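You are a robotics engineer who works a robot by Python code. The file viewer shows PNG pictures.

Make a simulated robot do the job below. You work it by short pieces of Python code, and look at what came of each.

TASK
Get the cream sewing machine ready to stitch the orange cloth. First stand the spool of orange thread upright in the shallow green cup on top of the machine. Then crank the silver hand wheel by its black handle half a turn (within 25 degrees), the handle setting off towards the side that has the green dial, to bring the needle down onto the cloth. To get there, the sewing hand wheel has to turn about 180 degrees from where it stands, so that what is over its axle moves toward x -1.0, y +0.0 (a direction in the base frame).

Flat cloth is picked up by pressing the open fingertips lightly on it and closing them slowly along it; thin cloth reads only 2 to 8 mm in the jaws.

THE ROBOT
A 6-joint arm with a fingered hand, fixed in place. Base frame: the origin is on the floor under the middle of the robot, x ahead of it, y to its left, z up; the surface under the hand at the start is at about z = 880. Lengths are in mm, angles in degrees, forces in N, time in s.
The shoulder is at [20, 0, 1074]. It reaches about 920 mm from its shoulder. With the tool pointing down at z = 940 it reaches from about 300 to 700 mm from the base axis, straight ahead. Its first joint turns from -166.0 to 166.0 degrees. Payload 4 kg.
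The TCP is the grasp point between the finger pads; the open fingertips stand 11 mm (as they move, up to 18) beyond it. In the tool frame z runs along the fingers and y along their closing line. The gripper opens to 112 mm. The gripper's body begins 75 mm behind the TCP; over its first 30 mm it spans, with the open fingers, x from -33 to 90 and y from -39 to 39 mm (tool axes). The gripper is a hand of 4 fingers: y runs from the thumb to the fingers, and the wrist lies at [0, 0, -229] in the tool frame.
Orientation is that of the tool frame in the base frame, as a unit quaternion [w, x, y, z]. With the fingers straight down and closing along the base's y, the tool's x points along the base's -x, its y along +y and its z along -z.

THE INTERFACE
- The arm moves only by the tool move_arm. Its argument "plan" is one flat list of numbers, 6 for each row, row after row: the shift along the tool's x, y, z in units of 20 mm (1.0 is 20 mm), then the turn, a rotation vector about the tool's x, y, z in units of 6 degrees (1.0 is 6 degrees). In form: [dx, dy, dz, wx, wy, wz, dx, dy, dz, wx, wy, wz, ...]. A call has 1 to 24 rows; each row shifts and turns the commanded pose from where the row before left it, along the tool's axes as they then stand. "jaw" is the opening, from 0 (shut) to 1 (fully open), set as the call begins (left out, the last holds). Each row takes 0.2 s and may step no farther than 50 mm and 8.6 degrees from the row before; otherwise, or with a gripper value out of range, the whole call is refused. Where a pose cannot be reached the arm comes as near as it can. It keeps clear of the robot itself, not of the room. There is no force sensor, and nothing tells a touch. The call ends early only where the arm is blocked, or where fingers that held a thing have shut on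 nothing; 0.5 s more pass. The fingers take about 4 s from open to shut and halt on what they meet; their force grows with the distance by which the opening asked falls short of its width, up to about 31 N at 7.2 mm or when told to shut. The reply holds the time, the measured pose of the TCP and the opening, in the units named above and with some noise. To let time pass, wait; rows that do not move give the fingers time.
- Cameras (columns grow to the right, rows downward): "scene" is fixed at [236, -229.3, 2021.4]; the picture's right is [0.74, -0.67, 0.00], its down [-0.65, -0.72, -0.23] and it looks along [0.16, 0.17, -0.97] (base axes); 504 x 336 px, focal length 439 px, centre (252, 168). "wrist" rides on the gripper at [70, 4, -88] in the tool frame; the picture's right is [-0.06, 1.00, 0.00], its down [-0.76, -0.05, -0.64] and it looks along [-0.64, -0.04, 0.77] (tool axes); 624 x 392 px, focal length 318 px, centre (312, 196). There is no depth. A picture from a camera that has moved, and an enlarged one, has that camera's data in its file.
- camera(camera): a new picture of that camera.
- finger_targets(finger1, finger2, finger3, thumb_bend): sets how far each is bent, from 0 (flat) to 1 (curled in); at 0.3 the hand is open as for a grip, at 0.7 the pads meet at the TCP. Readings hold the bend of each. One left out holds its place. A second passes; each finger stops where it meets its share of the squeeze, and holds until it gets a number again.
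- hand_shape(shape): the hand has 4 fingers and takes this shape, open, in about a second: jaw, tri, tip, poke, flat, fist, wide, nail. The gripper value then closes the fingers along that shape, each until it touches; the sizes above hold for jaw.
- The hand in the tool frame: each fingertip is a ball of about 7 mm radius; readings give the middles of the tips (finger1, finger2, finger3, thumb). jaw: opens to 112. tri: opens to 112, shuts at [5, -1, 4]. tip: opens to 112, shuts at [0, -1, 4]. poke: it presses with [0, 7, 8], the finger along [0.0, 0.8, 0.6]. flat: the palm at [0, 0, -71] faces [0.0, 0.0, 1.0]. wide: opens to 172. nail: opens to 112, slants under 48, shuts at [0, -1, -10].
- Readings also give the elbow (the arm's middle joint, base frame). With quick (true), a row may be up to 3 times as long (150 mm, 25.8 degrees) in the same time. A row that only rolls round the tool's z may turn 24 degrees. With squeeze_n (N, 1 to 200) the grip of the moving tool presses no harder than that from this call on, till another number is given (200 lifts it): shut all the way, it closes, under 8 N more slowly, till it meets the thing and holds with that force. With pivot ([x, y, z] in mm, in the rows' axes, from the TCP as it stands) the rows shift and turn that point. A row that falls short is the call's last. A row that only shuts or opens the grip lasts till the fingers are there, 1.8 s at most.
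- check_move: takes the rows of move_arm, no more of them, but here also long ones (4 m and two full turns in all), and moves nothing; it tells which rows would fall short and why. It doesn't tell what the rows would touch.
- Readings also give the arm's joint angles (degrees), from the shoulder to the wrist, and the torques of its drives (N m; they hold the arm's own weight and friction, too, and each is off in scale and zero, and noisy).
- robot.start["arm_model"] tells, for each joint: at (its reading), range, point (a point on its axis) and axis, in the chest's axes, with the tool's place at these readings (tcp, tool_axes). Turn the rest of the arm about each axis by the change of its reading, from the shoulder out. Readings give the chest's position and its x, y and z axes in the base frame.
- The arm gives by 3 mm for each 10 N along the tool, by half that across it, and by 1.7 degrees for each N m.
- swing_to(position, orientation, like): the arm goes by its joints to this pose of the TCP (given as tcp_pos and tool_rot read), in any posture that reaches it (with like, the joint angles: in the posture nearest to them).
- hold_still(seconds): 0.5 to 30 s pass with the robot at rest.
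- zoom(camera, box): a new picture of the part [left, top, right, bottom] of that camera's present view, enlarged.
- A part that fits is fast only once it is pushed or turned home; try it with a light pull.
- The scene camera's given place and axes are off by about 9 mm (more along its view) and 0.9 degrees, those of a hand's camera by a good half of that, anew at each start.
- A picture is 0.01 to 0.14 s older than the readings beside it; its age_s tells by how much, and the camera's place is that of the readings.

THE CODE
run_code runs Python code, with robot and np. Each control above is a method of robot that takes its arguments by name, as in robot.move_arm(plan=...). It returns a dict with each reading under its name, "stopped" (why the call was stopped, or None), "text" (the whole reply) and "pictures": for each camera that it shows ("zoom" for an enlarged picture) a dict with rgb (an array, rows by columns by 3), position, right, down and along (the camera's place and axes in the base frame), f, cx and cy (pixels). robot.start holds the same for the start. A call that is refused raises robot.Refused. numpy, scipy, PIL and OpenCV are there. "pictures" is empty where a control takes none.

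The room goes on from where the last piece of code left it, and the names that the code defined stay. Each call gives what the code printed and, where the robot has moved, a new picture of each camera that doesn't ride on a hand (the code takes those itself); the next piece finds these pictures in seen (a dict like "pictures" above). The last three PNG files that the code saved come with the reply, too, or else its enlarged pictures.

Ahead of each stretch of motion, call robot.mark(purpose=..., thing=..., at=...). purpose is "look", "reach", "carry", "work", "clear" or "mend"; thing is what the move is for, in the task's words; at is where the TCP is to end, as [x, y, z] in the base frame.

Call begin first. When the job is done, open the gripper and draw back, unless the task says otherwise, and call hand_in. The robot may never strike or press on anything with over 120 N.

Request:
begin()

```text
The code runs in /workdir/runs/start0.
clock: 0.0
tcp_pos: [328.2, 5.4, 1353.6]
tool_rot: [0.0, 0.0, 1.0, -0.001]
grip_width: 112.0
shape: jaw
bend: [0.3, 0.3, 0.3, 0.3]
fingertips: [[19.3, 62.2, 4.4], [0.0, 62.6, 5.2], [-18.2, 62.2, 5.1], [0.0, -64.5, 3.5]]
joint angles: [-1.1, -1.4, 0.0, 75.3, -0.2, 106.1, -88.7]
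joint torques: [-0.86, -7.69, 0.56, -5.34, -0.02, -0.07, 0.05]
elbow: [48.4, 2.7, 1464.0]
chest position: [-0.9, -0.1, 1075.0]
chest axes: [[1.0, -0.0002, 0.0], [0.0002, 1.0, 0.0], [0.0, 0.0, 1.0]]
at 0 s; pictures: scene
```

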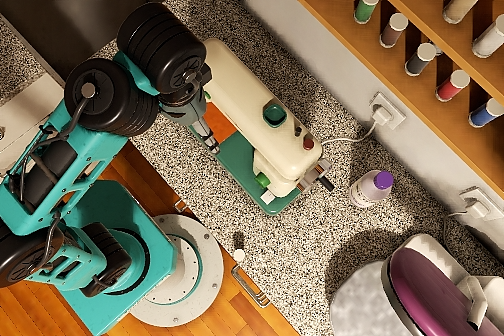

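```python
from PIL import Image
import json
print({k:(v if k not in('pictures',) else list(v.keys())) for k,v in robot.start.items()})
def save(p,name,scale=1):
    im=Image.fromarray(np.asarray(p['rgb']).astype(np.uint8))
    if scale!=1: im=im.resize((int(im.width*scale),int(im.height*scale)),Image.LANCZOS)
    im.save(name)
r=robot.camera(camera='wrist'); w0=r['pictures']['wrist']; save(w0,'w0.png',2)
print({k:v for k,v in w0.items() if k!='rgb'})
r=robot.camera(camera='scene'); s0=r['pictures']['scene']; save(s0,'s0.png',3)
print({k:v for k,v in s0.items() if k!='rgb'})
```

```text
{'stopped': None, 'text': 'clock: 0.0\ntcp_pos: [328.2, 5.4, 1353.6]\ntool_rot: [0.0, 0.0, 1.0, -0.001]\ngrip_width: 112.0\nshape: jaw\nbend: [0.3, 0.3, 0.3, 0.3]\nfingertips: [[19.3, 62.2, 4.4], [0.0, 62.6, 5.2], [-18.2, 62.2, 5.1], [0.0, -64.5, 3.5]]\njoint angles: [-1.1, -1.4, 0.0, 75.3, -0.2, 106.1, -88.7]\njoint torques: [-0.86, -7.69, 0.56, -5.34, -0.02, -0.07, 0.05]\nelbow: [48.4, 2.7, 1464.0]\nchest position: [-0.9, -0.1, 1075.0]\nchest axes: [[1.0, -0.0002, 0.0], [0.0002, 1.0, 0.0], [0.0, 0.0, 1.0]]', 'clock': 0.0, 'tcp_pos': [328.2, 5.4, 1353.6], 'tool_rot': [0.0, 0.0, 1.0, -0.001], 'grip_width': 112.0, 'shape': 'jaw', 'bend': [0.3, 0.3, 0.3, 0.3], 'fingertips': [[19.3, 62.2, 4.4], [0.0, 62.6, 5.2], [-18.2, 62.2, 5.1], [0.0, -64.5, 3.5]], 'joint angles': [-1.1, -1.4, 0.0, 75.3, -0.2, 106.1, -88.7], 'joint torques': [-0.86, -7.69, 0.56, -5.34, -0.02, -0.07, 0.05], 'elbow': [48.4, 2.7, 1464.0], 'chest position': [-0.9, -0.1, 1075.0], 'chest axes': [[1.0, -0.0002, 0.0], [0.0002, 1.0, 0.0], [0.0, 0.0, 1.0]], 'pictures': ['scene', 'wrist'], 'arm_model': {'at': [-1.1, -1.42, 0.0, 75.33, -0.21, 106.08, -88.68], 'range': [[-164.0, 164.0], [-84.0, 118.0], [0.0, 0.0], [2.0, 147.0], [-84.0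, 84.0], [-115.0, 115.0], [-172.0, 172.0]], 'point': [[20.0, 0.0, -164.7], [20.0, 0.0, 0.0], [17.1, -0.1, 116.5], [47.6, 0.5, 389.3], [252.3, 4.5, 487.2], [326.9, 6.2, 508.7], [326.9, 6.1, 438.7]], 'axis': [[0.0, 0.0, -1.0], [-0.0192, 0.9998, 0.0], [0.0, 0.0, 0.0], [-0.0192, 0.9998, 0.0], [0.2772, 0.0053, -0.9608], [-0.0226, 0.9997, -0.001], [0.0003, -0.001, -1.0]], 'slides': [False, False, False, False, False, False, False], 'tcp': [327.0, 5.9, 279.9], 'tool_axes': [[-1.0, 0.0004, -0.0003], [0.0004, 1.0, -0.001], [0.0003, -0.001, -1.0]]}}
{'position': array([ 257.9,   10.3, 1441.4]), 'right': array([6.370e-02, 9.979e-01, 3.000e-04]), 'down': array([ 0.7648, -0.0491,  0.6424]), 'along': array([ 0.6411, -0.0407, -0.7663]), 'f': 318.1, 'cx': 312.0, 'cy': 196.0, 'age_s': 0.029}
{'position': array([ 236. , -229.3, 2021.4]), 'right': array([ 0.7391, -0.6736,  0.    ]), 'down': array([-0.6549, -0.7185, -0.2341]), 'along': array([ 0.1577,  0.173 , -0.9722]), 'f': 439.3, 'cx': 252.0, 'cy': 168.0, 'age_s': 0.076}
at 0 s; pictures: w0.png, s0.png
```

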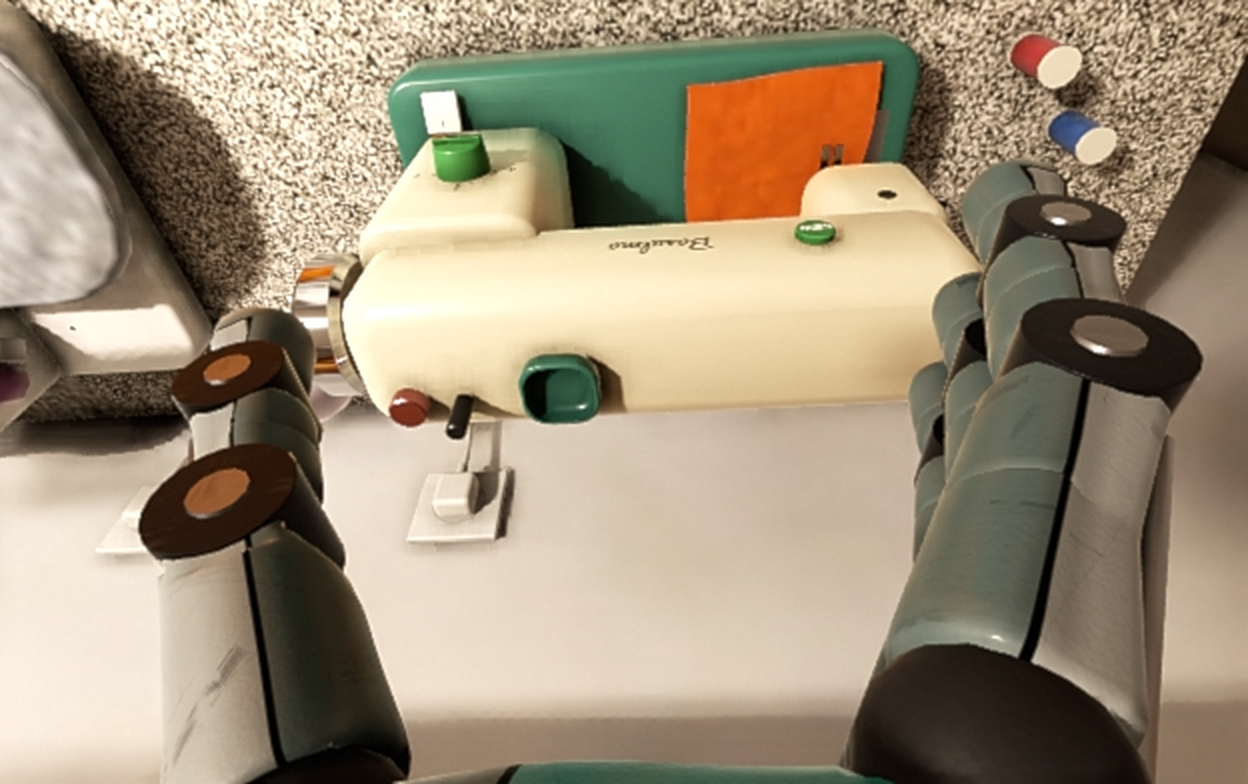

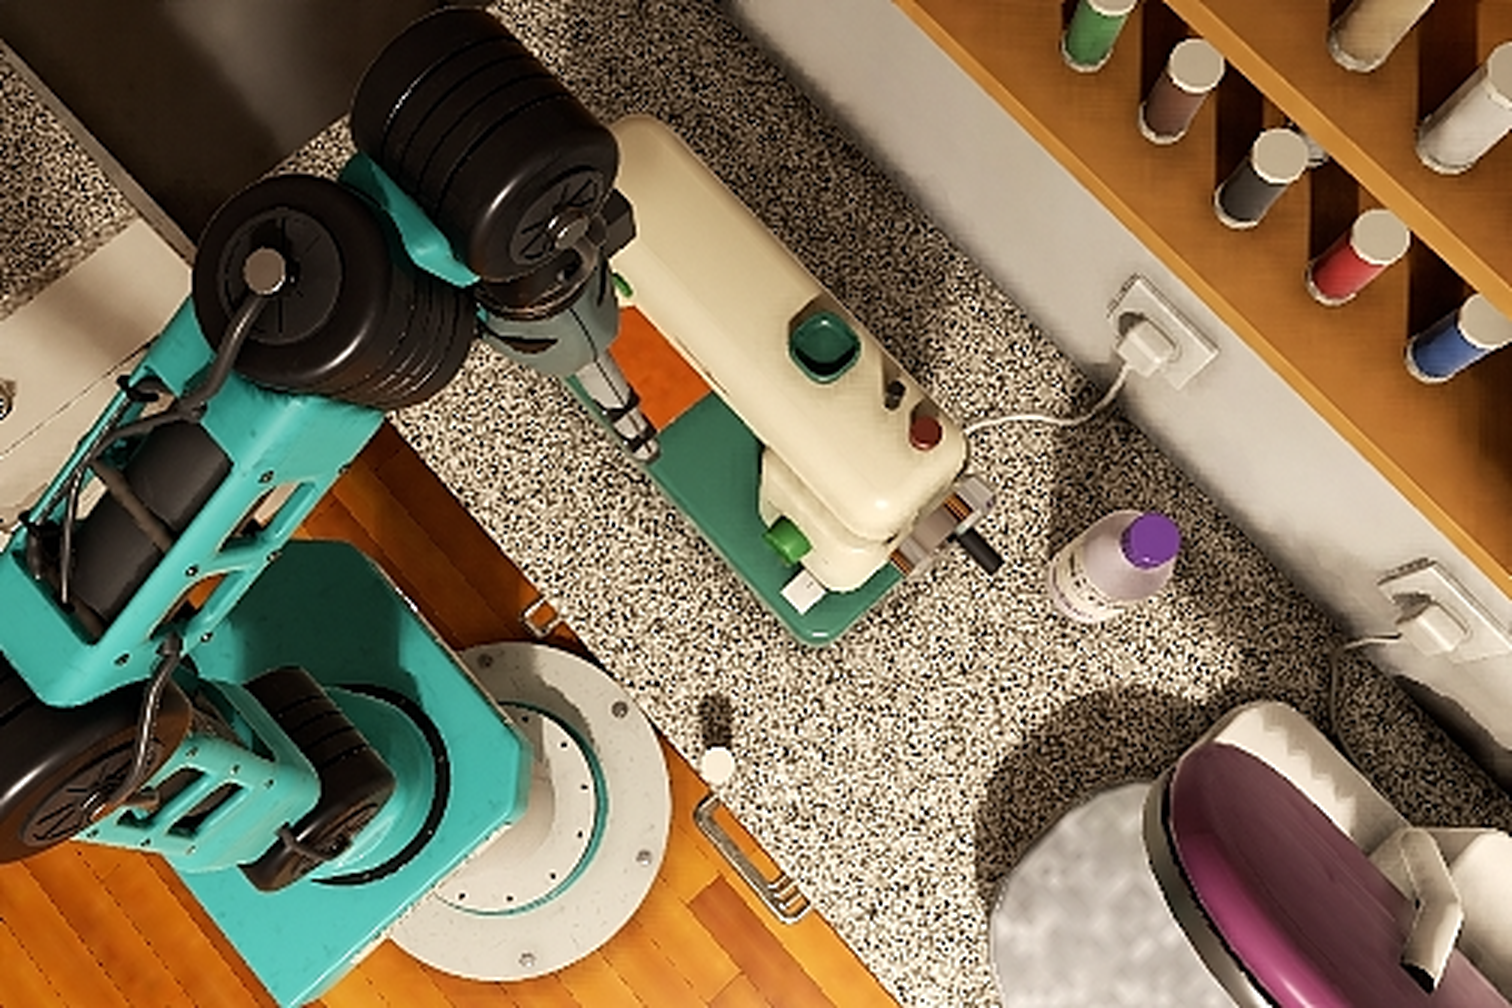

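```python
def zoom(cam,box,name=None):
    r=robot.zoom(camera=cam,box=box); p=r['pictures']['zoom']
    if name: save(p,name)
    print(name,p['rgb'].shape,{k:v for k,v in p.items() if k!='rgb'})
    return p
z1=zoom('scene',[209,230,269,275],'z1.png')
z2=zoom('scene',[280,140,355,200],'z2.png')
z3=zoom('scene',[250,90,325,155],'z3.png')
```

```text
z1.png (336, 504, 3) {'position': array([ 236. , -229.3, 2021.4]), 'right': array([ 0.7391, -0.6736,  0.    ]), 'down': array([-0.6549, -0.7185, -0.2341]), 'along': array([ 0.1577,  0.173 , -0.9722]), 'f': 3280.0, 'cx': 349.1, 'cy': -462.9, 'age_s': 0.076}
z2.png (336, 504, 3) {'position': array([ 236. , -229.3, 2021.4]), 'right': array([ 0.7391, -0.6736,  0.    ]), 'down': array([-0.6549, -0.7185, -0.2341]), 'along': array([ 0.1577,  0.173 , -0.9722]), 'f': 2460.0, 'cx': -114.8, 'cy': 156.8, 'age_s': 0.076}
z3.png (336, 504, 3) {'position': array([ 236. , -229.3, 2021.4]), 'right': array([ 0.7391, -0.6736,  0.    ]), 'down': array([-0.6549, -0.7185, -0.2341]), 'along': array([ 0.1577,  0.173 , -0.9722]), 'f': 2270.8, 'cx': 68.5, 'cy': 403.2, 'age_s': 0.076}
at 0 s; pictures: z1.png, z2.png, z3.png
```

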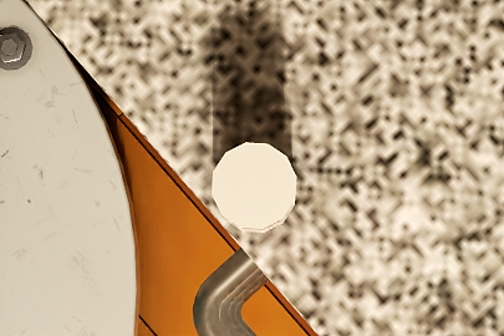

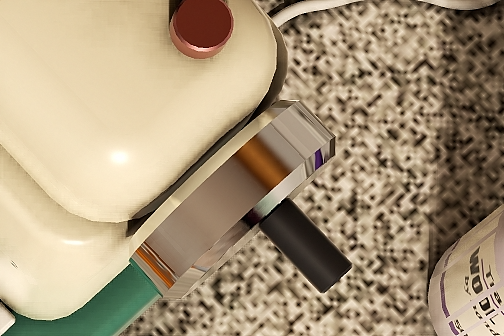

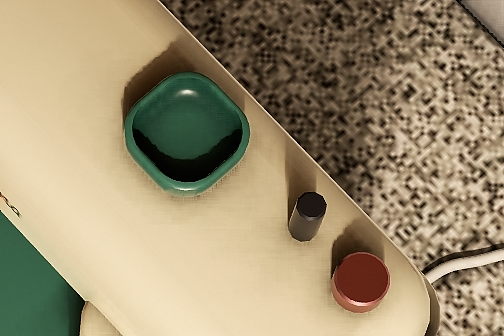

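```python
z4=zoom('wrist',[180,160,310,235],'z4.png')
z5=zoom('wrist',[480,5,600,90],'z5.png')
z6=zoom('wrist',[120,110,240,220],'z6.png')
```

```text
z4.png (392, 624, 3) {'position': array([ 257.9,   10.3, 1441.4]), 'right': array([6.370e-02, 9.979e-01, 3.000e-04]), 'down': array([ 0.7648, -0.0491,  0.6424]), 'along': array([ 0.6411, -0.0407, -0.7663]), 'f': 1527.0, 'cx': 633.6, 'cy': 188.8, 'age_s': 0.029}
z5.png (392, 624, 3) {'position': array([ 257.9,   10.3, 1441.4]), 'right': array([6.370e-02, 9.979e-01, 3.000e-04]), 'down': array([ 0.7648, -0.0491,  0.6424]), 'along': array([ 0.6411, -0.0407, -0.7663]), 'f': 1467.1, 'cx': -739.5, 'cy': 880.8, 'age_s': 0.029}
z6.png (392, 624, 3) {'position': array([ 257.9,   10.3, 1441.4]), 'right': array([6.370e-02, 9.979e-01, 3.000e-04]), 'down': array([ 0.7648, -0.0491,  0.6424]), 'along': array([ 0.6411, -0.0407, -0.7663]), 'f': 1133.7, 'cx': 782.4, 'cy': 306.5, 'age_s': 0.029}
at 0 s; pictures: z4.png, z5.png, z6.png
```

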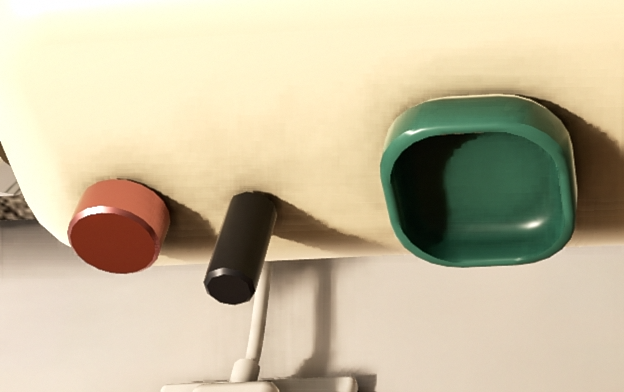

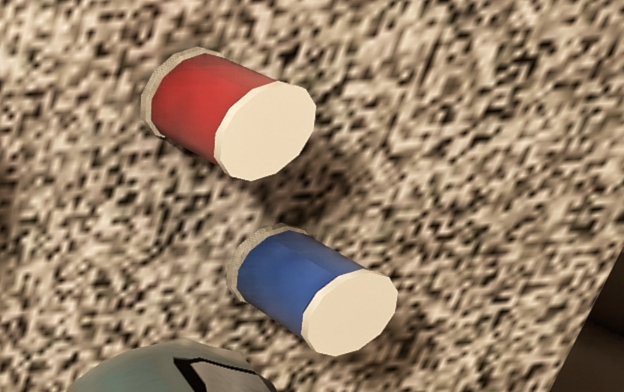

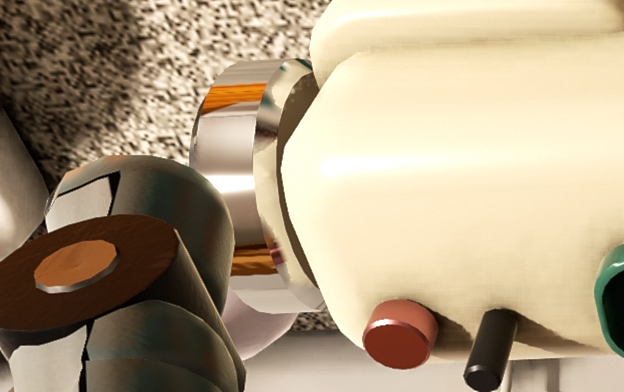

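```python
from scipy.spatial.transform import Rotation as R
def ray(p,u,v):
    d=np.array(p['along'])+np.array(p['right'])*(u-p['cx'])/p['f']+np.array(p['down'])*(v-p['cy'])/p['f']
    return np.array(p['position'],float),d/np.linalg.norm(d)
def onz(p,u,v,z):
    o,d=ray(p,u,v); return o+d*(z-o[2])/d[2]
def tri(*obs):
    A=np.zeros((3,3));b=np.zeros(3);rs=[ray(*o) for o in obs]
    for o,d in rs:
        M=np.eye(3)-np.outer(d,d);A+=M;b+=M@o
    x=np.linalg.solve(A,b)
    return x.round(1),[round(float(np.linalg.norm(np.cross(x-o,d))),1) for o,d in rs]
def proj(p,X):
    q=np.array(X,float)-p['position']; z=q@p['along']
    return np.array([p['cx']+p['f']*(q@p['right'])/z,p['cy']+p['f']*(q@p['down'])/z])
np.set_printoptions(suppress=True,precision=2)
print('red',tri((z3,361,279),(z4,112,243)))
print('pin',tri((z3,312,205),(z4,229,288)))
print('pinbase',tri((z3,304,229),(z4,254,208)))
print('cup rim',tri((z3,189,131),(z4,478,195)))
print('dial',tri((s0,778/3,542/3),(w0,458/2,143/2)))
print('white',tri((s0,803/3,592/3),(w0,441/2,110/2)))
# spools
for n,b,t in(('red',(190,95),(265,131)),('blue',(272,266),(349,312))):
    B=onz(z5,*b,880); print(n,B)
    for z in (920,925,930,935,940): print(z,onz(z5,*t,z))
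print(onz(z5,216,150,930),onz(z5,316,110,930))
for z in(880,920,930,940): print(onz(z1,254,186,z), onz(z1,212,186,z)-onz(z1,297,186,z))
print('counter edge',onz(z1,30,0,880),onz(z1,345,336,880))
print('base corner',onz(s0,815/3,645/3,890),onz(w0,390/2,75/2,890))
```

```text
red (array([ 485.9, -121.6, 1182.6]), [3.1, 3.1])
pin (array([ 487.3,  -90.8, 1198.7]), [3.9, 3.9])
pinbase (array([ 486.8,  -90.8, 1171.7]), [3.3, 3.3])
cup rim (array([ 477.4,  -34.8, 1183.3]), [4.6, 4.6])
dial (array([ 380.7,  -92.8, 1065.9]), [3.0, 3.0])
white (array([ 382.9, -123.3,  981.7]), [0.9, 0.9])
red [395.35 322.72 880.  ]
920 [397.89 328.38 920.  ]
925 [396.55 325.33 925.  ]
930 [395.21 322.28 930.  ]
935 [393.87 319.23 935.  ]
940 [392.52 316.18 940.  ]
blue [455.57 372.47 880.  ]
920 [459.16 379.45 920.  ]
925 [457.23 375.91 925.  ]
930 [455.3  372.37 930.  ]
935 [453.37 368.83 935.  ]
940 [451.44 365.29 940.  ]
[399.92 308.67 930.  ] [390.02 336.08 930.  ]
[ 243.52 -172.84  880.  ] [-21.46  19.56   0.  ]
[ 243.25 -174.81  920.  ] [-20.71  18.88   0.  ]
[ 243.19 -175.31  930.  ] [-20.52  18.71   0.  ]
[ 243.12 -175.8   940.  ] [-20.34  18.53   0.  ]
counter edge [228.47 -73.59 880.  ] [ 232.97 -230.59  880.  ]
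base corner [ 372.96 -154.45  890.  ] [ 377.97 -184.21  890.  ]
at 0 s; pictures: none, as the robot has not moved
```

```python
from scipy.optimize import least_squares
AM=robot.start['arm_model']; CH=np.array([-0.0,0,1074.])
def fk(q,pts=False):
    Rm=np.eye(3);t=np.zeros(3);P=[]
    for i in range(7):
        a=np.array(AM['axis'][i]);p=np.array(AM['point'][i])
        P.append(Rm@p+t+CH)
        if np.linalg.norm(a)<.5: continue
        Ri=R.from_rotvec(a/np.linalg.norm(a)*np.radians(q[i]-AM['at'][i])).as_matrix()
        t=Rm@(p-Ri@p)+t; Rm=Rm@Ri
    pos=Rm@np.array(AM['tcp'])+t+CH; Rt=Rm@np.array(AM['tool_axes']).T
    return (pos,Rt,np.array(P)) if pts else (pos,Rt)
idx=[0,1,3,4,5,6]
lo=np.array([AM['range'][i][0] for i in idx]);hi=np.array([AM['range'][i][1] for i in idx])
def ik(pos,Rt,q0):
    def f(x):
        q=np.zeros(7);q[idx]=x;p,r=fk(q)
        return np.r_[p-pos,R.from_matrix(r@Rt.T).as_rotvec()*200]
    s=least_squares(f,np.clip(np.array(q0)[idx],lo+1e-3,hi-1e-3),bounds=(lo,hi))
    q=np.zeros(7);q[idx]=s.x
    return q,np.linalg.norm(s.fun)
def q2R(q): return R.from_quat([q[1],q[2],q[3],q[0]]).as_matrix()
def R2q(M):
    q=R.from_matrix(M).as_quat(); return [q[3],q[0],q[1],q[2]]
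R0=np.diag([-1.,1,-1])
def rot(ax,d): return R.from_euler(ax,d,degrees=True).as_matrix()
q0=robot.start['joint angles']
for yaw in(0,-35,-60,-90):
    for z in(1250,1100,1000,915):
        print(yaw,z,*ik(np.array([243,-175,z]),rot('z',yaw)@R0,q0))
for yaw in(0,-45,-90): print('cup',yaw,*ik(np.array([477,-35,1210]),rot('z',yaw)@R0,q0))
for t in(0,30,45,60,75,90):
    for z in (1135,1075):
        q,e=ik(np.array([455,-195,z]),rot('x',t)@rot('z',-90)@R0,q0); print('wheel',t,z,q,round(e,1))
print('base corner',tri((s0,815/3,640/3),(w0,397/2,78/2)))
print('cloth corner',tri((s0,712/3,393/3),(w0,686/2,215/2)))
print('plug',tri((s0,1145/3,345/3),(w0,453/2,497/2)))
```

```text
0 1250 [  38.13   -8.41    0.    102.63   -0.03   85.79 -128.11] 1.2554722853400398e-13
0 1100 [  38.12   -3.8     0.    127.3    -0.01   56.51 -128.12] 1.6550310628142688e-13
0 1000 [  38.12    6.56    0.    138.81   -0.01   34.64 -128.12] 3.1948935144231714e-13
0 915 [  38.12   20.29    0.    144.77   -0.01   14.95 -128.12] 8.962712154695934e-12
-35 1250 [ 38.12  -8.41   0.   102.63  -0.03  85.79 -93.1 ] 1.8698849686938133e-13
-35 1100 [ 38.12  -3.8    0.   127.3   -0.01  56.51 -93.11] 4.739725438113125e-13
-35 1000 [ 38.12   6.56   0.   138.81  -0.01  34.64 -93.11] 2.871281254607811e-13
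-35 915 [ 38.12  20.29   0.   144.77  -0.01  14.95 -93.11] 1.5960790409418203e-13
-60 1250 [ 38.12  -8.41   0.   102.63  -0.03  85.79 -68.1 ] 1.351273612185865e-13
-60 1100 [ 38.11  -3.8    0.   127.3   -0.01  56.51 -68.11] 1.3272446651379728e-13
-60 1000 [ 38.11   6.57   0.   138.8   -0.01  34.64 -68.11] 3.088355125964336e-13
-60 915 [ 38.11  20.29   0.   144.76  -0.01  14.96 -68.11] 1.506741003861935e-13
-90 1250 [ 38.12  -8.41   0.   102.62  -0.03  85.79 -38.09] 4.250151101166407e-12
-90 1100 [ 38.11  -3.79   0.   127.29  -0.01  56.51 -38.11] 2.594861144050135e-13
-90 1000 [ 38.11   6.57   0.   138.8   -0.01  34.64 -38.11] 5.200456504512013e-13
-90 915 [ 38.11  20.29   0.   144.76  -0.01  14.96 -38.11] 2.452730066257347e-13
cup 0 [  4.38  17.86   0.    77.98  -0.02  84.17 -94.36] 2.623826664769982e-13
cup -45 [  4.37  17.86   0.    77.97  -0.02  84.17 -49.36] 4.8606045021509024e-14
cup -90 [ 4.38 17.87  0.   77.96 -0.02 84.18 -4.36] 9.47514073985719e-14
wheel 0 1135 [ 24.14  21.72   0.    86.2   -0.01  72.08 -24.13] 0.0
wheel 0 1075 [ 24.14  24.21   0.    93.92  -0.01  61.88 -24.13] 0.0
wheel 30 1135 [  26.46   41.76    0.     57.87   80.59  115.   -109.34] 7.0
wheel 30 1075 [ 43.8   43.59   0.    69.52 -84.    68.57  36.01] 4.0
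wheel 45 1135 [  26.91   41.96    0.     59.59   75.45  115.   -106.45] 56.5
wheel 45 1075 [  27.22   48.51    0.     59.93   82.84  115.   -116.64] 50.8
wheel 60 1135 [  27.59   42.16    0.     62.19   72.2   115.   -106.67] 105.8
wheel 60 1075 [  28.09   48.83    0.     62.16   76.24  115.   -114.39] 97.8
wheel 75 1135 [  28.57   42.5     0.     65.53   68.76  115.   -108.43] 154.3
wheel 75 1075 [  29.23   49.24    0.     65.5    70.86  115.   -115.14] 144.3
wheel 90 1135 [  29.92   43.12    0.     69.88   64.29  115.   -111.73] 201.4
wheel 90 1075 [  30.69   49.93    0.     69.94   65.06  115.   -117.91] 189.4
base corner (array([ 366.7, -156.1,  956.8]), [1.0, 1.0])
cloth corner (array([ 429.8,   34.2, 1058.9]), [5.7, 5.7])
plug (array([ 696.2, -170.6, 1059.5]), [4.4, 4.4])
at 0 s; pictures: none, as the robot has not moved
```

```python
rng=np.random.default_rng(0)
def ikall(pos,Rt,n=12):
    out=[]
    for k in range(n):
        s=np.zeros(7);s[idx]=rng.uniform(lo,hi);s[0]=30;s[1]=30;s[3]=80
        q,e=ik(pos,Rt,s)
        if e<.5 and not any(np.abs(q-o).max()<2 for o in out): out.append(q)
    return out
for t in(0,15,30,45,60,75,90):
    for z in (1135,1075):
        print('wheel',t,z,[q.round(0) for q in ikall(np.array([455,-195,z]),rot('x',t)@rot('z',-90)@R0)])
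import cv2
za=zoom('wrist',[0,0,200,126],'za.png')
print(onz(za,0,0,880),onz(za,624,0,880),onz(za,624,392,880))
print(proj(s0,[400,-230,880]))
zb=zoom('scene',[250,180,350,247],'zb.png')
```

```text
wheel 0 1135 [array([ 24.,  22.,   0.,  86.,  -0.,  72., -24.])]
wheel 0 1075 [array([ 24.,  24.,   0.,  94.,  -0.,  62., -24.])]
wheel 15 1135 [array([ 39.,  36.,   0.,  65., -82.,  78.,  41.])]
wheel 15 1075 [array([ 35.,  30.,   0.,  86., -35.,  69.,  -3.])]
wheel 30 1135 []
wheel 30 1075 []
wheel 45 1135 []
wheel 45 1075 []
wheel 60 1135 []
wheel 60 1075 []
wheel 75 1135 []
wheel 75 1075 []
wheel 90 1135 []
wheel 90 1075 []
za.png (392, 624, 3) {'position': array([ 257.9,   10.3, 1441.4]), 'right': array([0.06, 1.  , 0.  ]), 'down': array([ 0.76, -0.05,  0.64]), 'along': array([ 0.64, -0.04, -0.77]), 'f': 989.7, 'cx': 970.7, 'cy': 609.8, 'age_s': 0.029}
[ 309.77 -467.44  880.  ] [ 329.18 -163.6   880.  ] [ 536.49 -224.38  880.  ]
[299.08 230.02]
zb.png (336, 504, 3) {'position': array([ 236. , -229.3, 2021.4]), 'right': array([ 0.74, -0.67,  0.  ]), 'down': array([-0.65, -0.72, -0.23]), 'along': array([ 0.16,  0.17, -0.97]), 'f': 2203.0, 'cx': 11.3, 'cy': -60.2, 'age_s': 0.076}
at 0 s; pictures: za.png, zb.png
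```

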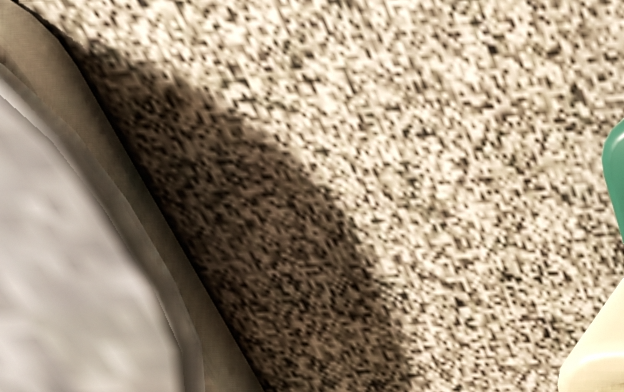

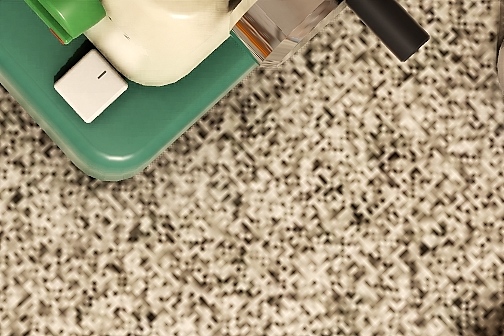

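```python
def ortho(p,x0,x1,y0,y1,z,res=1.0):
    xs=np.arange(x0,x1,res);ys=np.arange(y0,y1,res)
    X,Y=np.meshgrid(xs,ys,indexing='ij');Q=np.stack([X,Y,np.full_like(X,z)],-1)-p['position']
    zz=Q@p['along'];u=p['cx']+p['f']*(Q@p['right'])/zz-.5;v=p['cy']+p['f']*(Q@p['down'])/zz-.5
    return cv2.remap(np.asarray(p['rgb']).astype(np.uint8),u.astype(np.float32),v.astype(np.float32),cv2.INTER_LINEAR)
def hp(a):
    g=cv2.cvtColor(a,cv2.COLOR_RGB2GRAY).astype(np.float32);return cv2.GaussianBlur(g,(0,0),1)-cv2.GaussianBlur(g,(0,0),6)
for z in range(860,941,10):
    A=hp(ortho(za,335,395,-260,-200,z));B=hp(ortho(zb,295,435,-300,-160,z))
    m=cv2.matchTemplate(B,A,cv2.TM_CCOEFF_NORMED);_,mx,_,l=cv2.minMaxLoc(m);print(z,round(mx,2),l[1]-40,l[0]-40)
z7=zoom('scene',[335,160,405,215],'z7.png')
z8=zoom('wrist',[330,20,480,130],'z8.png')
z9=zoom('scene',[229,247,249,265],'z9.png')
```

```text
860 0.84 -7 23
870 0.82 -7 19
880 0.77 -6 14
890 0.75 -5 10
900 0.68 -4 5
910 0.68 -3 1
920 0.59 -2 -4
930 0.54 -1 -9
940 0.48 0 -13
z7.png (336, 504, 3) {'position': array([ 236. , -229.3, 2021.4]), 'right': array([ 0.74, -0.67,  0.  ]), 'down': array([-0.65, -0.72, -0.23]), 'along': array([ 0.16,  0.17, -0.97]), 'f': 2683.7, 'cx': -468.9, 'cy': 48.9, 'age_s': 0.076}
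z8.png (392, 624, 3) {'position': array([ 257.9,   10.3, 1441.4]), 'right': array([0.06, 1.  , 0.  ]), 'down': array([ 0.76, -0.05,  0.64]), 'along': array([ 0.64, -0.04, -0.77]), 'f': 1133.7, 'cx': -19.4, 'cy': 627.2, 'age_s': 0.029}
z9.png (336, 504, 3) {'position': array([ 236. , -229.3, 2021.4]), 'right': array([ 0.74, -0.67,  0.  ]), 'down': array([-0.65, -0.72, -0.23]), 'along': array([ 0.16,  0.17, -0.97]), 'f': 7028.6, 'cx': 460.0, 'cy': -1240.0, 'age_s': 0.076}
at 0 s; pictures: z7.png, z8.png, z9.png
```

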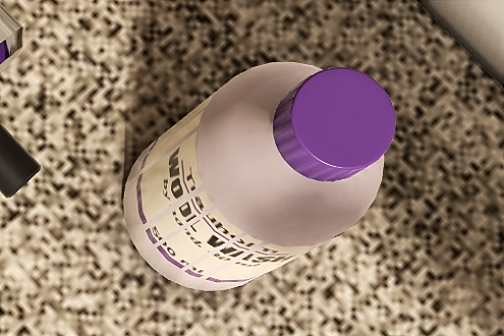

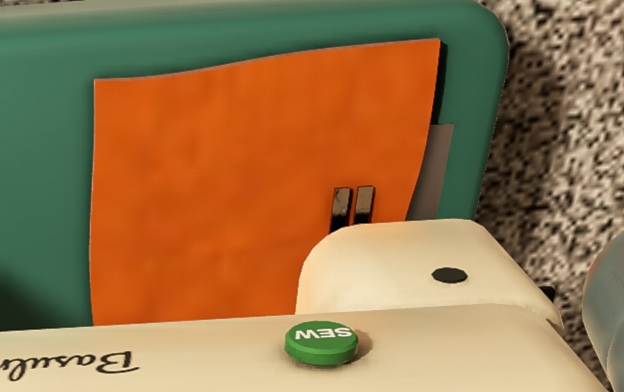

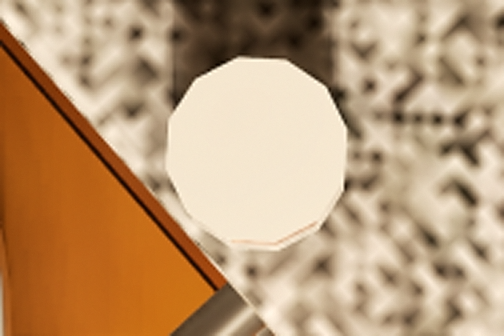

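```python
from scipy.spatial.transform import Slerp
from scipy.interpolate import CubicSpline
cmd=[np.array([328.,5.5,1353.6]),R0.copy()]
last=robot.start
def rows_for(poses,start=None):
    p,M=start or cmd;out=[]
    for P,Q in poses:
        out+=list(M.T@(P-p)/20)+list(np.degrees(R.from_matrix(M.T@Q).as_rotvec())/6);p,M=P,Q
    return [float(x) for x in out]
def path(pts,Rend=None,step=30,astep=6,nmin=3):
    P=np.array([cmd[0]]+[np.array(p,float) for p in pts]);Rend=cmd[1] if Rend is None else Rend
    s=np.r_[0,np.cumsum(np.maximum(np.linalg.norm(np.diff(P,axis=0),axis=1),1e-6))];L=s[-1]
    from scipy.interpolate import PchipInterpolator
    f=PchipInterpolator(s/L,P)
    ang=np.degrees(R.from_matrix(cmd[1].T@Rend).magnitude())
    n=int(max(nmin,np.ceil(1.3*L/step),np.ceil(1.3*ang/astep)))
    t=np.arange(1,n+1)/n;u=.5*t+.5*(3*t**2-2*t**3);u[-1]=1
    sl=Slerp([0,1],R.from_matrix([cmd[1],Rend]))
    return [(f(x),sl(x).as_matrix()) for x in u]
def show(r):
    print('t',r['clock'],'stop',r['stopped'],'tcp',r['tcp_pos'],'err',np.array(r['tcp_pos'])-cmd[0],'rerr',np.degrees(R.from_matrix(q2R(r['tool_rot'])@cmd[1].T).as_rotvec()),'grip',r['grip_width'])
    print(' q',r['joint angles'],'tq',r['joint torques'],'\n bend',r['bend'],'tips',r['fingertips'])
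def run(poses,**kw):
    global last
    assert len(poses)<=24,len(poses)
    r=robot.move_arm(plan=rows_for(poses),**kw);cmd[0],cmd[1]=np.array(poses[-1][0]),poses[-1][1];last=r;show(r)
    if r['stopped']: print(r['text'])
    return r
def check(poses,start=None):
    r=robot.check_move(plan=rows_for(poses,start));print(r['text'])
def wpic(name):
    p=robot.camera(camera='wrist')['pictures']['wrist'];save(p,name,2);return p
check([(np.array([255,-165,1220.]),R0),(np.array([246,-182,1050.]),R0),(np.array([246,-182,912.]),R0)])
robot.mark(purpose='reach',thing='spool of orange thread',at=[246,-182,915])
r=run(path([[252,-170,1210]]))
print(r['pictures'].keys())
w1=wpic('w1.png')
```

```text
every row is in reach
fingertips at the last pose, as now bent (base frame): [[226.0, -120.0, 908.0], [245.0, -120.0, 908.0], [264.0, -120.0, 908.0], [245.0, -246.0, 910.0]]
t 2.7 stop None tcp [250.5, -170.3, 1211.9] err [-1.5 -0.3  1.9] rerr [0. 0. 0.] grip 112.0
 q [36.4, -8.0, 0.0, 109.5, -0.1, 78.5, -126.3] tq [-1.39, -5.86, 0.39, -5.54, -0.03, -0.11, 0.03] 
 bend [0.3, 0.3, 0.3, 0.3] tips [[19.3, 62.2, 4.4], [0.0, 62.6, 5.2], [-18.2, 62.2, 5.1], [0.0, -64.5, 3.5]]
dict_keys([])
at 3 s; pictures: scene, w1.png
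```

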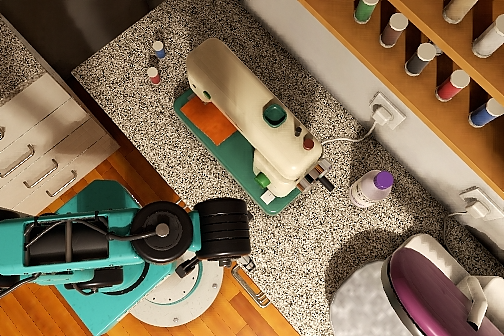

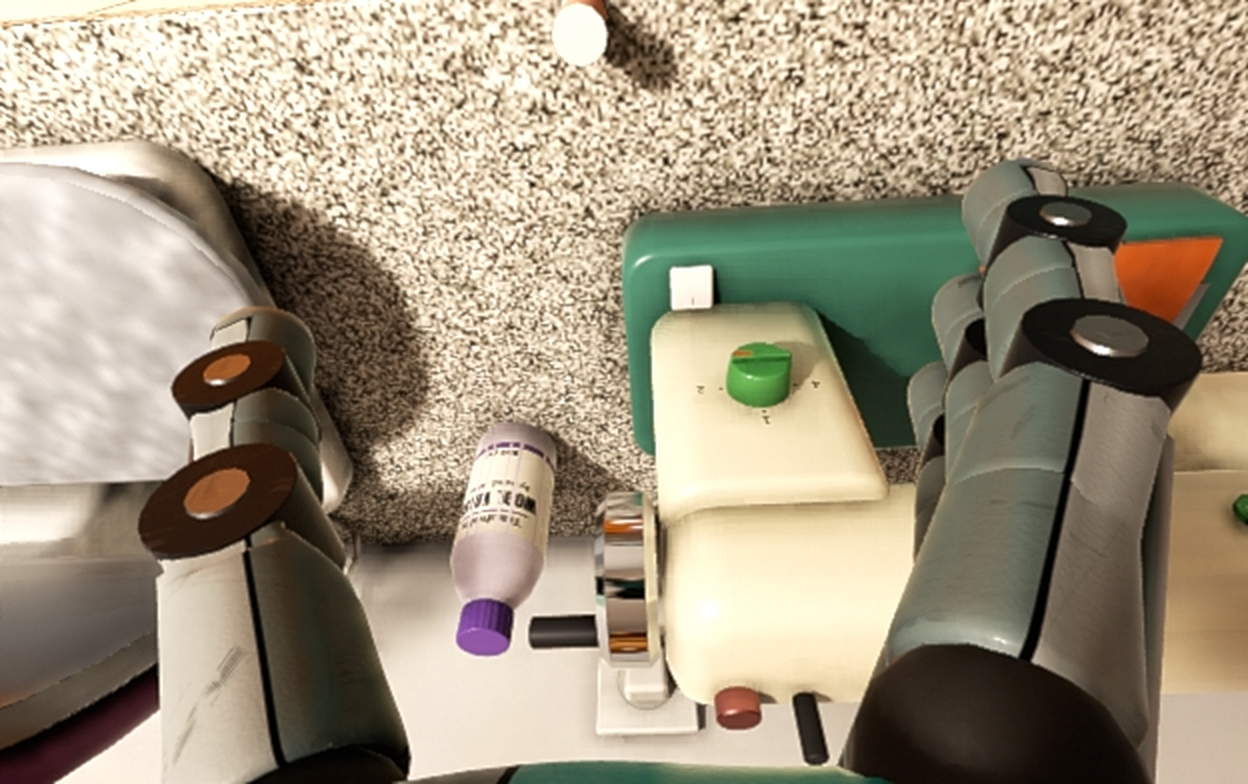

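```python
a1=zoom('wrist',[240,0,344,65],'a1.png')
a2=zoom('wrist',[215,240,375,340],'a2.png')
a3=zoom('wrist',[335,325,439,390],'a3.png')
```

```text
a1.png (392, 624, 3) {'position': array([ 181.4, -165. , 1298.8]), 'right': array([0.06, 1.  , 0.  ]), 'down': array([ 0.76, -0.05,  0.64]), 'along': array([ 0.64, -0.04, -0.77]), 'f': 1908.8, 'cx': 432.0, 'cy': 1176.0, 'age_s': 0.033}
a2.png (392, 624, 3) {'position': array([ 181.4, -165. , 1298.8]), 'right': array([0.06, 1.  , 0.  ]), 'down': array([ 0.76, -0.05,  0.64]), 'along': array([ 0.64, -0.04, -0.77]), 'f': 1240.7, 'cx': 378.3, 'cy': -170.6, 'age_s': 0.033}
a3.png (392, 624, 3) {'position': array([ 181.4, -165. , 1298.8]), 'right': array([0.06, 1.  , 0.  ]), 'down': array([ 0.76, -0.05,  0.64]), 'along': array([ 0.64, -0.04, -0.77]), 'f': 1908.8, 'cx': -138.0, 'cy': -773.0, 'age_s': 0.033}
at 3 s; pictures: a1.png, a2.png, a3.png
```

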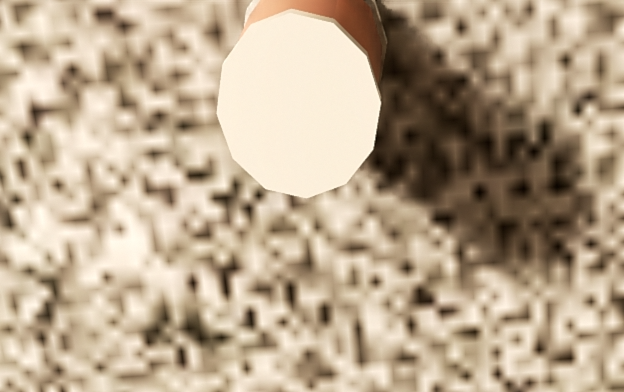

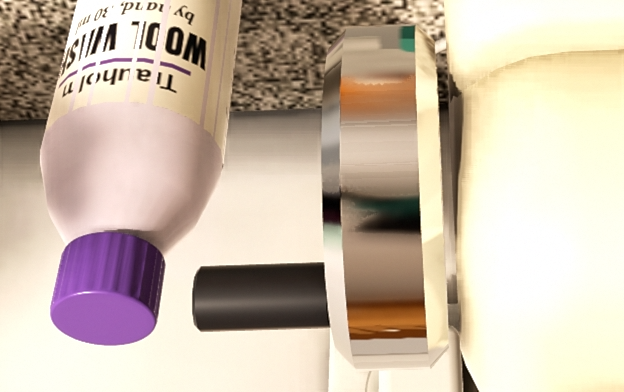

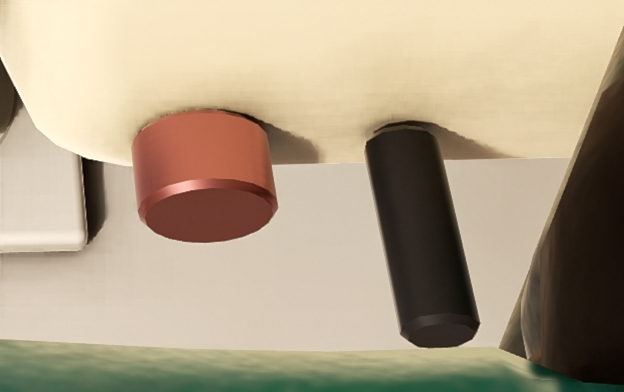

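```python
a4=zoom('scene',[165,70,249,126],'a4.png')
a5=zoom('scene',[290,152,345,200]);save(a5,'a5.png',2)
a6=zoom('wrist',[300,110,460,215],'a6.png')
```

```text
a4.png (336, 504, 3) {'position': array([ 236. , -229.3, 2021.4]), 'right': array([ 0.74, -0.67,  0.  ]), 'down': array([-0.65, -0.72, -0.23]), 'along': array([ 0.16,  0.17, -0.97]), 'f': 2635.7, 'cx': 522.0, 'cy': 588.0, 'age_s': 0.046}
None (336, 504, 3) {'position': array([ 236. , -229.3, 2021.4]), 'right': array([ 0.74, -0.67,  0.  ]), 'down': array([-0.65, -0.72, -0.23]), 'along': array([ 0.16,  0.17, -0.97]), 'f': 3075.0, 'cx': -206.5, 'cy': 112.0, 'age_s': 0.046}
a6.png (392, 624, 3) {'position': array([ 181.4, -165. , 1298.8]), 'right': array([0.06, 1.  , 0.  ]), 'down': array([ 0.76, -0.05,  0.64]), 'along': array([ 0.64, -0.04, -0.77]), 'f': 1187.7, 'cx': 58.1, 'cy': 321.1, 'age_s': 0.033}
at 3 s; pictures: a4.png, a5.png, a6.png
```

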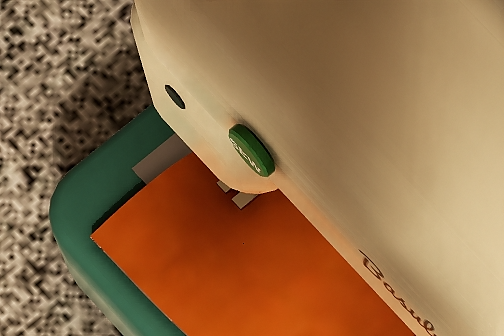

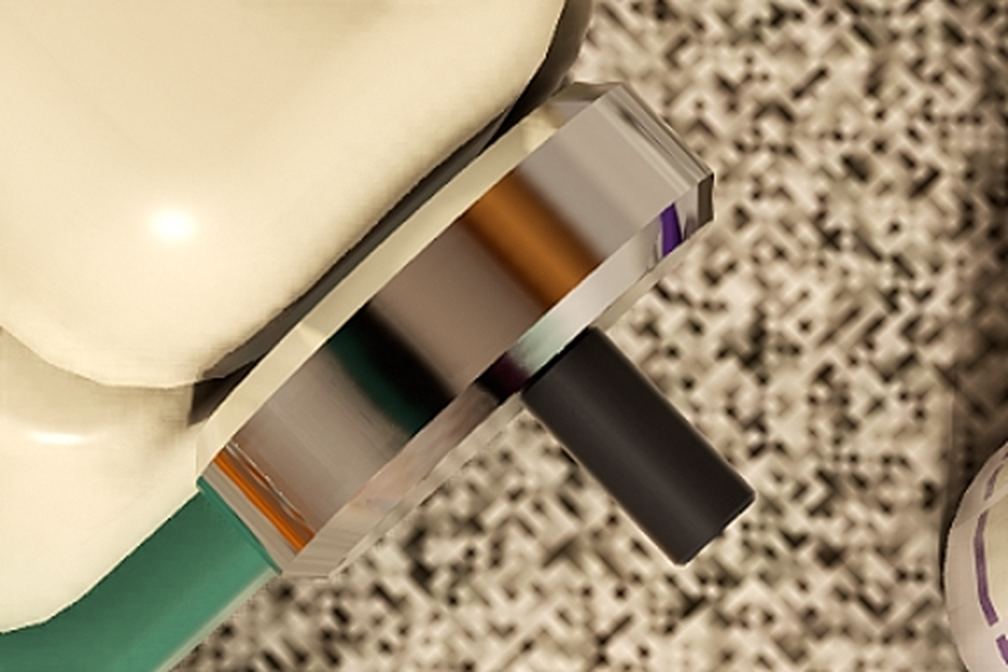

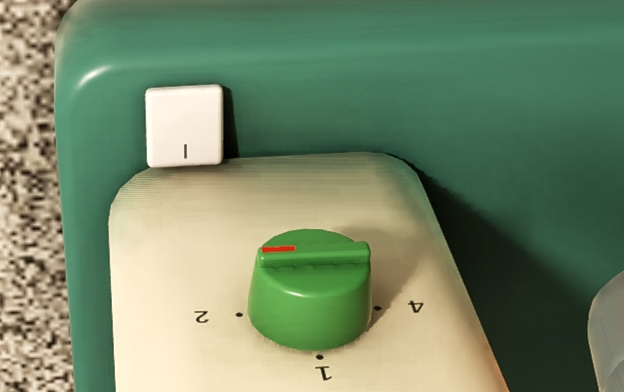

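```python
print('red',tri((z4,112,243),(a3,208,216)),tri((z3,361,279),(a3,208,216)))
print('pin',tri((z4,229,288),(a3,441,335)),tri((z3,312,205),(a3,441,335)))
print('white mark',tri((w0,442/2,122/2),(a6,185,151)),tri((zb,102,75),(a6,185,151)))
print('cloth corner',tri((z8,440,39),(w1,1222/2,238/2)),tri((z8,440,39),(a4,91,236)))
print('handle tip',tri((a5,720/2,533/2),(a2,193,299)))
print('handle root',tri((a5,558/2,358/2),(a2,326,295)))
print('cap',tri((z7,342,118),(a2,104,318)))
print('spool',onz(a1,299,104,930),onz(a1,217,104,930)-onz(a1,381,104,930))
print('wheel ctr',tri((a5,(240+668)/4,(530+125)/4),(a2,385,196)))
```

```text
red (array([ 494.9, -130.4, 1169.3]), [0.5, 0.5]) (array([ 492. , -124.6, 1171.5]), [6.5, 6.5])
pin (array([ 494.8,  -98.4, 1187.2]), [0.6, 0.6]) (array([ 494.3,  -92.5, 1188.2]), [6.3, 6.3])
white mark (array([ 399.7, -134.8,  950.3]), [1.0, 1.0]) (array([ 394.6, -128.4,  961.1]), [7.8, 7.8])
cloth corner (array([380.7, 186.5, 943.1]), [0.5, 0.5]) (array([ 365.5,  167.8, 1017.3]), [7.5, 7.5])
handle tip (array([ 468.7, -223.7, 1137.5]), [6.1, 6.1])
handle root (array([ 470.3, -189.8, 1136.5]), [6.8, 6.8])
cap (array([ 585.6, -281.6, 1077.1]), [5.3, 5.3])
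spool [ 249.61 -192.    930.  ] [ -1.8  -28.06   0.  ]
wheel ctr (array([ 469.4, -174.6, 1109.1]), [7.0, 7.0])
at 3 s; pictures: none, as the robot has not moved
```

```python
robot.mark(purpose='reach',thing='spool of orange thread',at=[249,-191,915])
r=run(path([[249,-191,1000]]),jaw=0.6)
w2=wpic('w2.png')
print(w2['position'],proj(w2,[249.6,-192,930]))
b1=zoom('wrist',[230,30,390,130],'b1.png')
```

```text
t 5.2 stop None tcp [247.9, -189.9, 1000.5] err [-1.1  1.1  0.5] rerr [0. 0. 0.] grip 65.8
 q [39.8, 8.2, 0.0, 136.5, 0.0, 35.3, -129.8] tq [-1.03, -10.0, 0.45, -4.15, 0.01, -0.02, 0.11] 
 bend [0.46, 0.46, 0.46, 0.47] tips [[18.4, 39.5, 3.7], [0.6, 39.6, 4.4], [-19.4, 40.5, 3.9], [-0.1, -41.4, 3.9]]
[ 178.  -184.9 1089.1] [307.68 106.93]
b1.png (392, 624, 3) {'position': array([ 178. , -184.9, 1089.1]), 'right': array([ 0.06,  1.  , -0.  ]), 'down': array([ 0.77, -0.05,  0.64]), 'along': array([ 0.64, -0.04, -0.77]), 'f': 1240.7, 'cx': 319.8, 'cy': 648.4, 'age_s': 0.029}
at 5 s; pictures: scene, w2.png, b1.png
```

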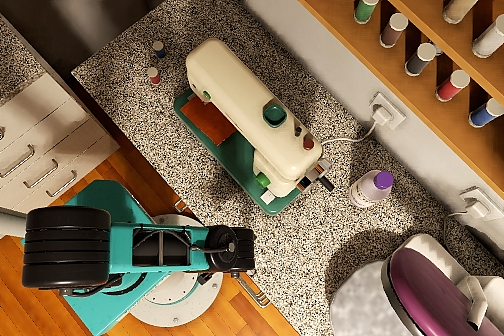

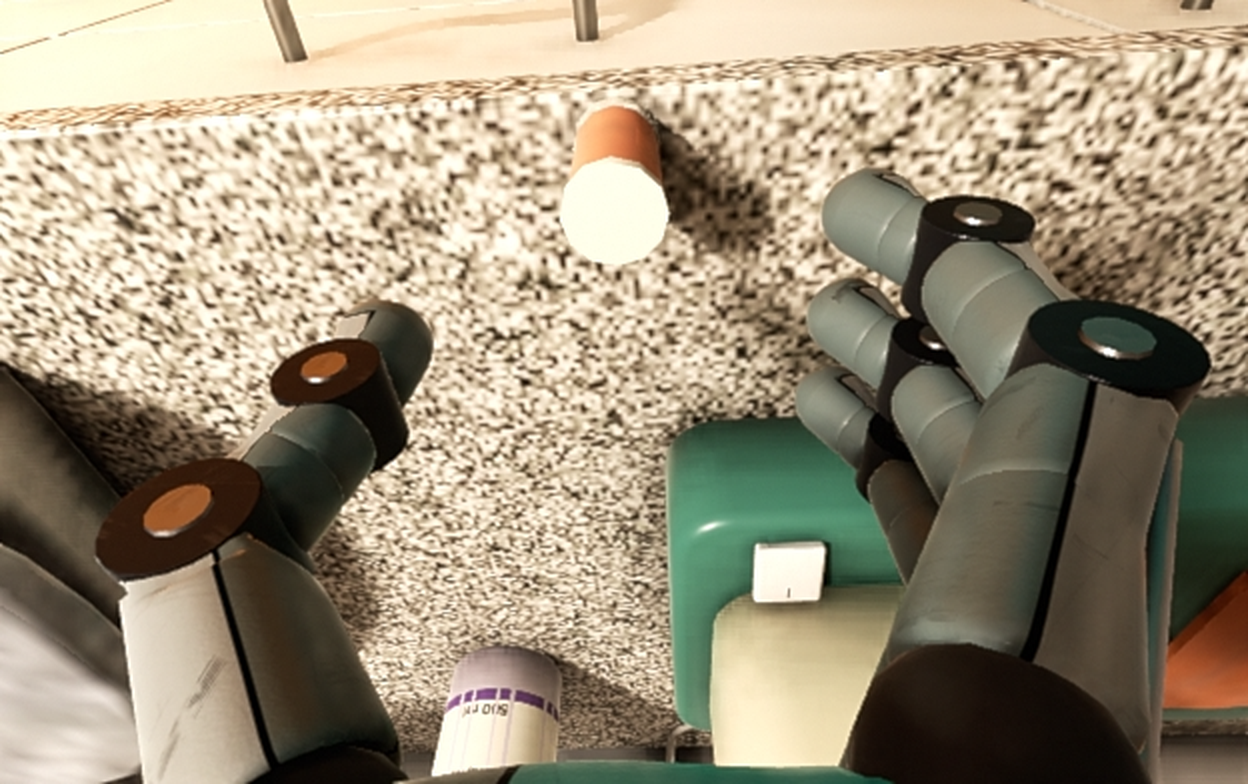

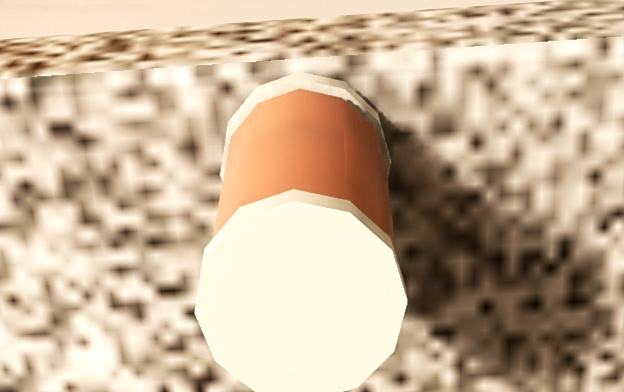

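```python
from PIL import ImageDraw
def sphere_outline(p,C,rad):
    o=np.array(p['position']);d=C-o;L=np.linalg.norm(d);d/=L
    e1=np.cross(d,[0.3,0.5,0.8]);e1/=np.linalg.norm(e1);e2=np.cross(d,e1)
    rr=rad*np.sqrt(1-(rad/L)**2);cc=C-d*rad*rad/L
    return [proj(p,cc+rr*(np.cos(a)*e1+np.sin(a)*e2)) for a in np.linspace(0,2*np.pi,50)]
def circle(p,C,n,rad):
    n=np.array(n,float);n/=np.linalg.norm(n);e1=np.cross(n,[0.3,0.5,0.8]);e1/=np.linalg.norm(e1);e2=np.cross(n,e1)
    return [proj(p,np.array(C)+rad*(np.cos(a)*e1+np.sin(a)*e2)) for a in np.linspace(0,2*np.pi,60)]
def overlay(p,curves,name,sc=2):
    im=Image.fromarray(np.asarray(p['rgb']).astype(np.uint8));im=im.resize((im.width*sc,im.height*sc),Image.LANCZOS);d=ImageDraw.Draw(im)
    for c in curves: d.line([tuple(x*sc) for x in c],fill=(255,0,255),width=1)
    im.save(name)
M=q2R(last['tool_rot']);T=np.array(last['tcp_pos'])
tips=[T+M@np.array(t) for t in last['fingertips']]
b2=zoom('wrist',[340,75,580,235]);b3=zoom('wrist',[125,130,255,212])
overlay(b2,[sphere_outline(b2,t,7) for t in tips],'b2.png');overlay(b3,[sphere_outline(b3,t,7) for t in tips],'b3.png')
b4=zoom('wrist',[230,40,390,140])
print(tri((a1,299,104),(b1,301,304)))
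overlay(b4,[circle(b4,[249.6,-192,930],[0,0,1],14),circle(b4,[249.6,-192,880],[0,0,1],14)],'b4.png')
```

```text
None (392, 624, 3) {'position': array([ 178. , -184.9, 1089.1]), 'right': array([ 0.06,  1.  , -0.  ]), 'down': array([ 0.77, -0.05,  0.64]), 'along': array([ 0.64, -0.04, -0.77]), 'f': 779.4, 'cx': -50.6, 'cy': 296.4, 'age_s': 0.029}
None (392, 624, 3) {'position': array([ 178. , -184.9, 1089.1]), 'right': array([ 0.06,  1.  , -0.  ]), 'down': array([ 0.77, -0.05,  0.64]), 'along': array([ 0.64, -0.04, -0.77]), 'f': 1520.8, 'cx': 895.2, 'cy': 315.5, 'age_s': 0.029}
None (392, 624, 3) {'position': array([ 178. , -184.9, 1089.1]), 'right': array([ 0.06,  1.  , -0.  ]), 'down': array([ 0.77, -0.05,  0.64]), 'along': array([ 0.64, -0.04, -0.77]), 'f': 1240.7, 'cx': 319.8, 'cy': 609.4, 'age_s': 0.029}
(array([ 249.4, -192.1,  931.4]), [0.2, 0.2])
at 5 s; pictures: b2.png, b3.png, b4.png
```

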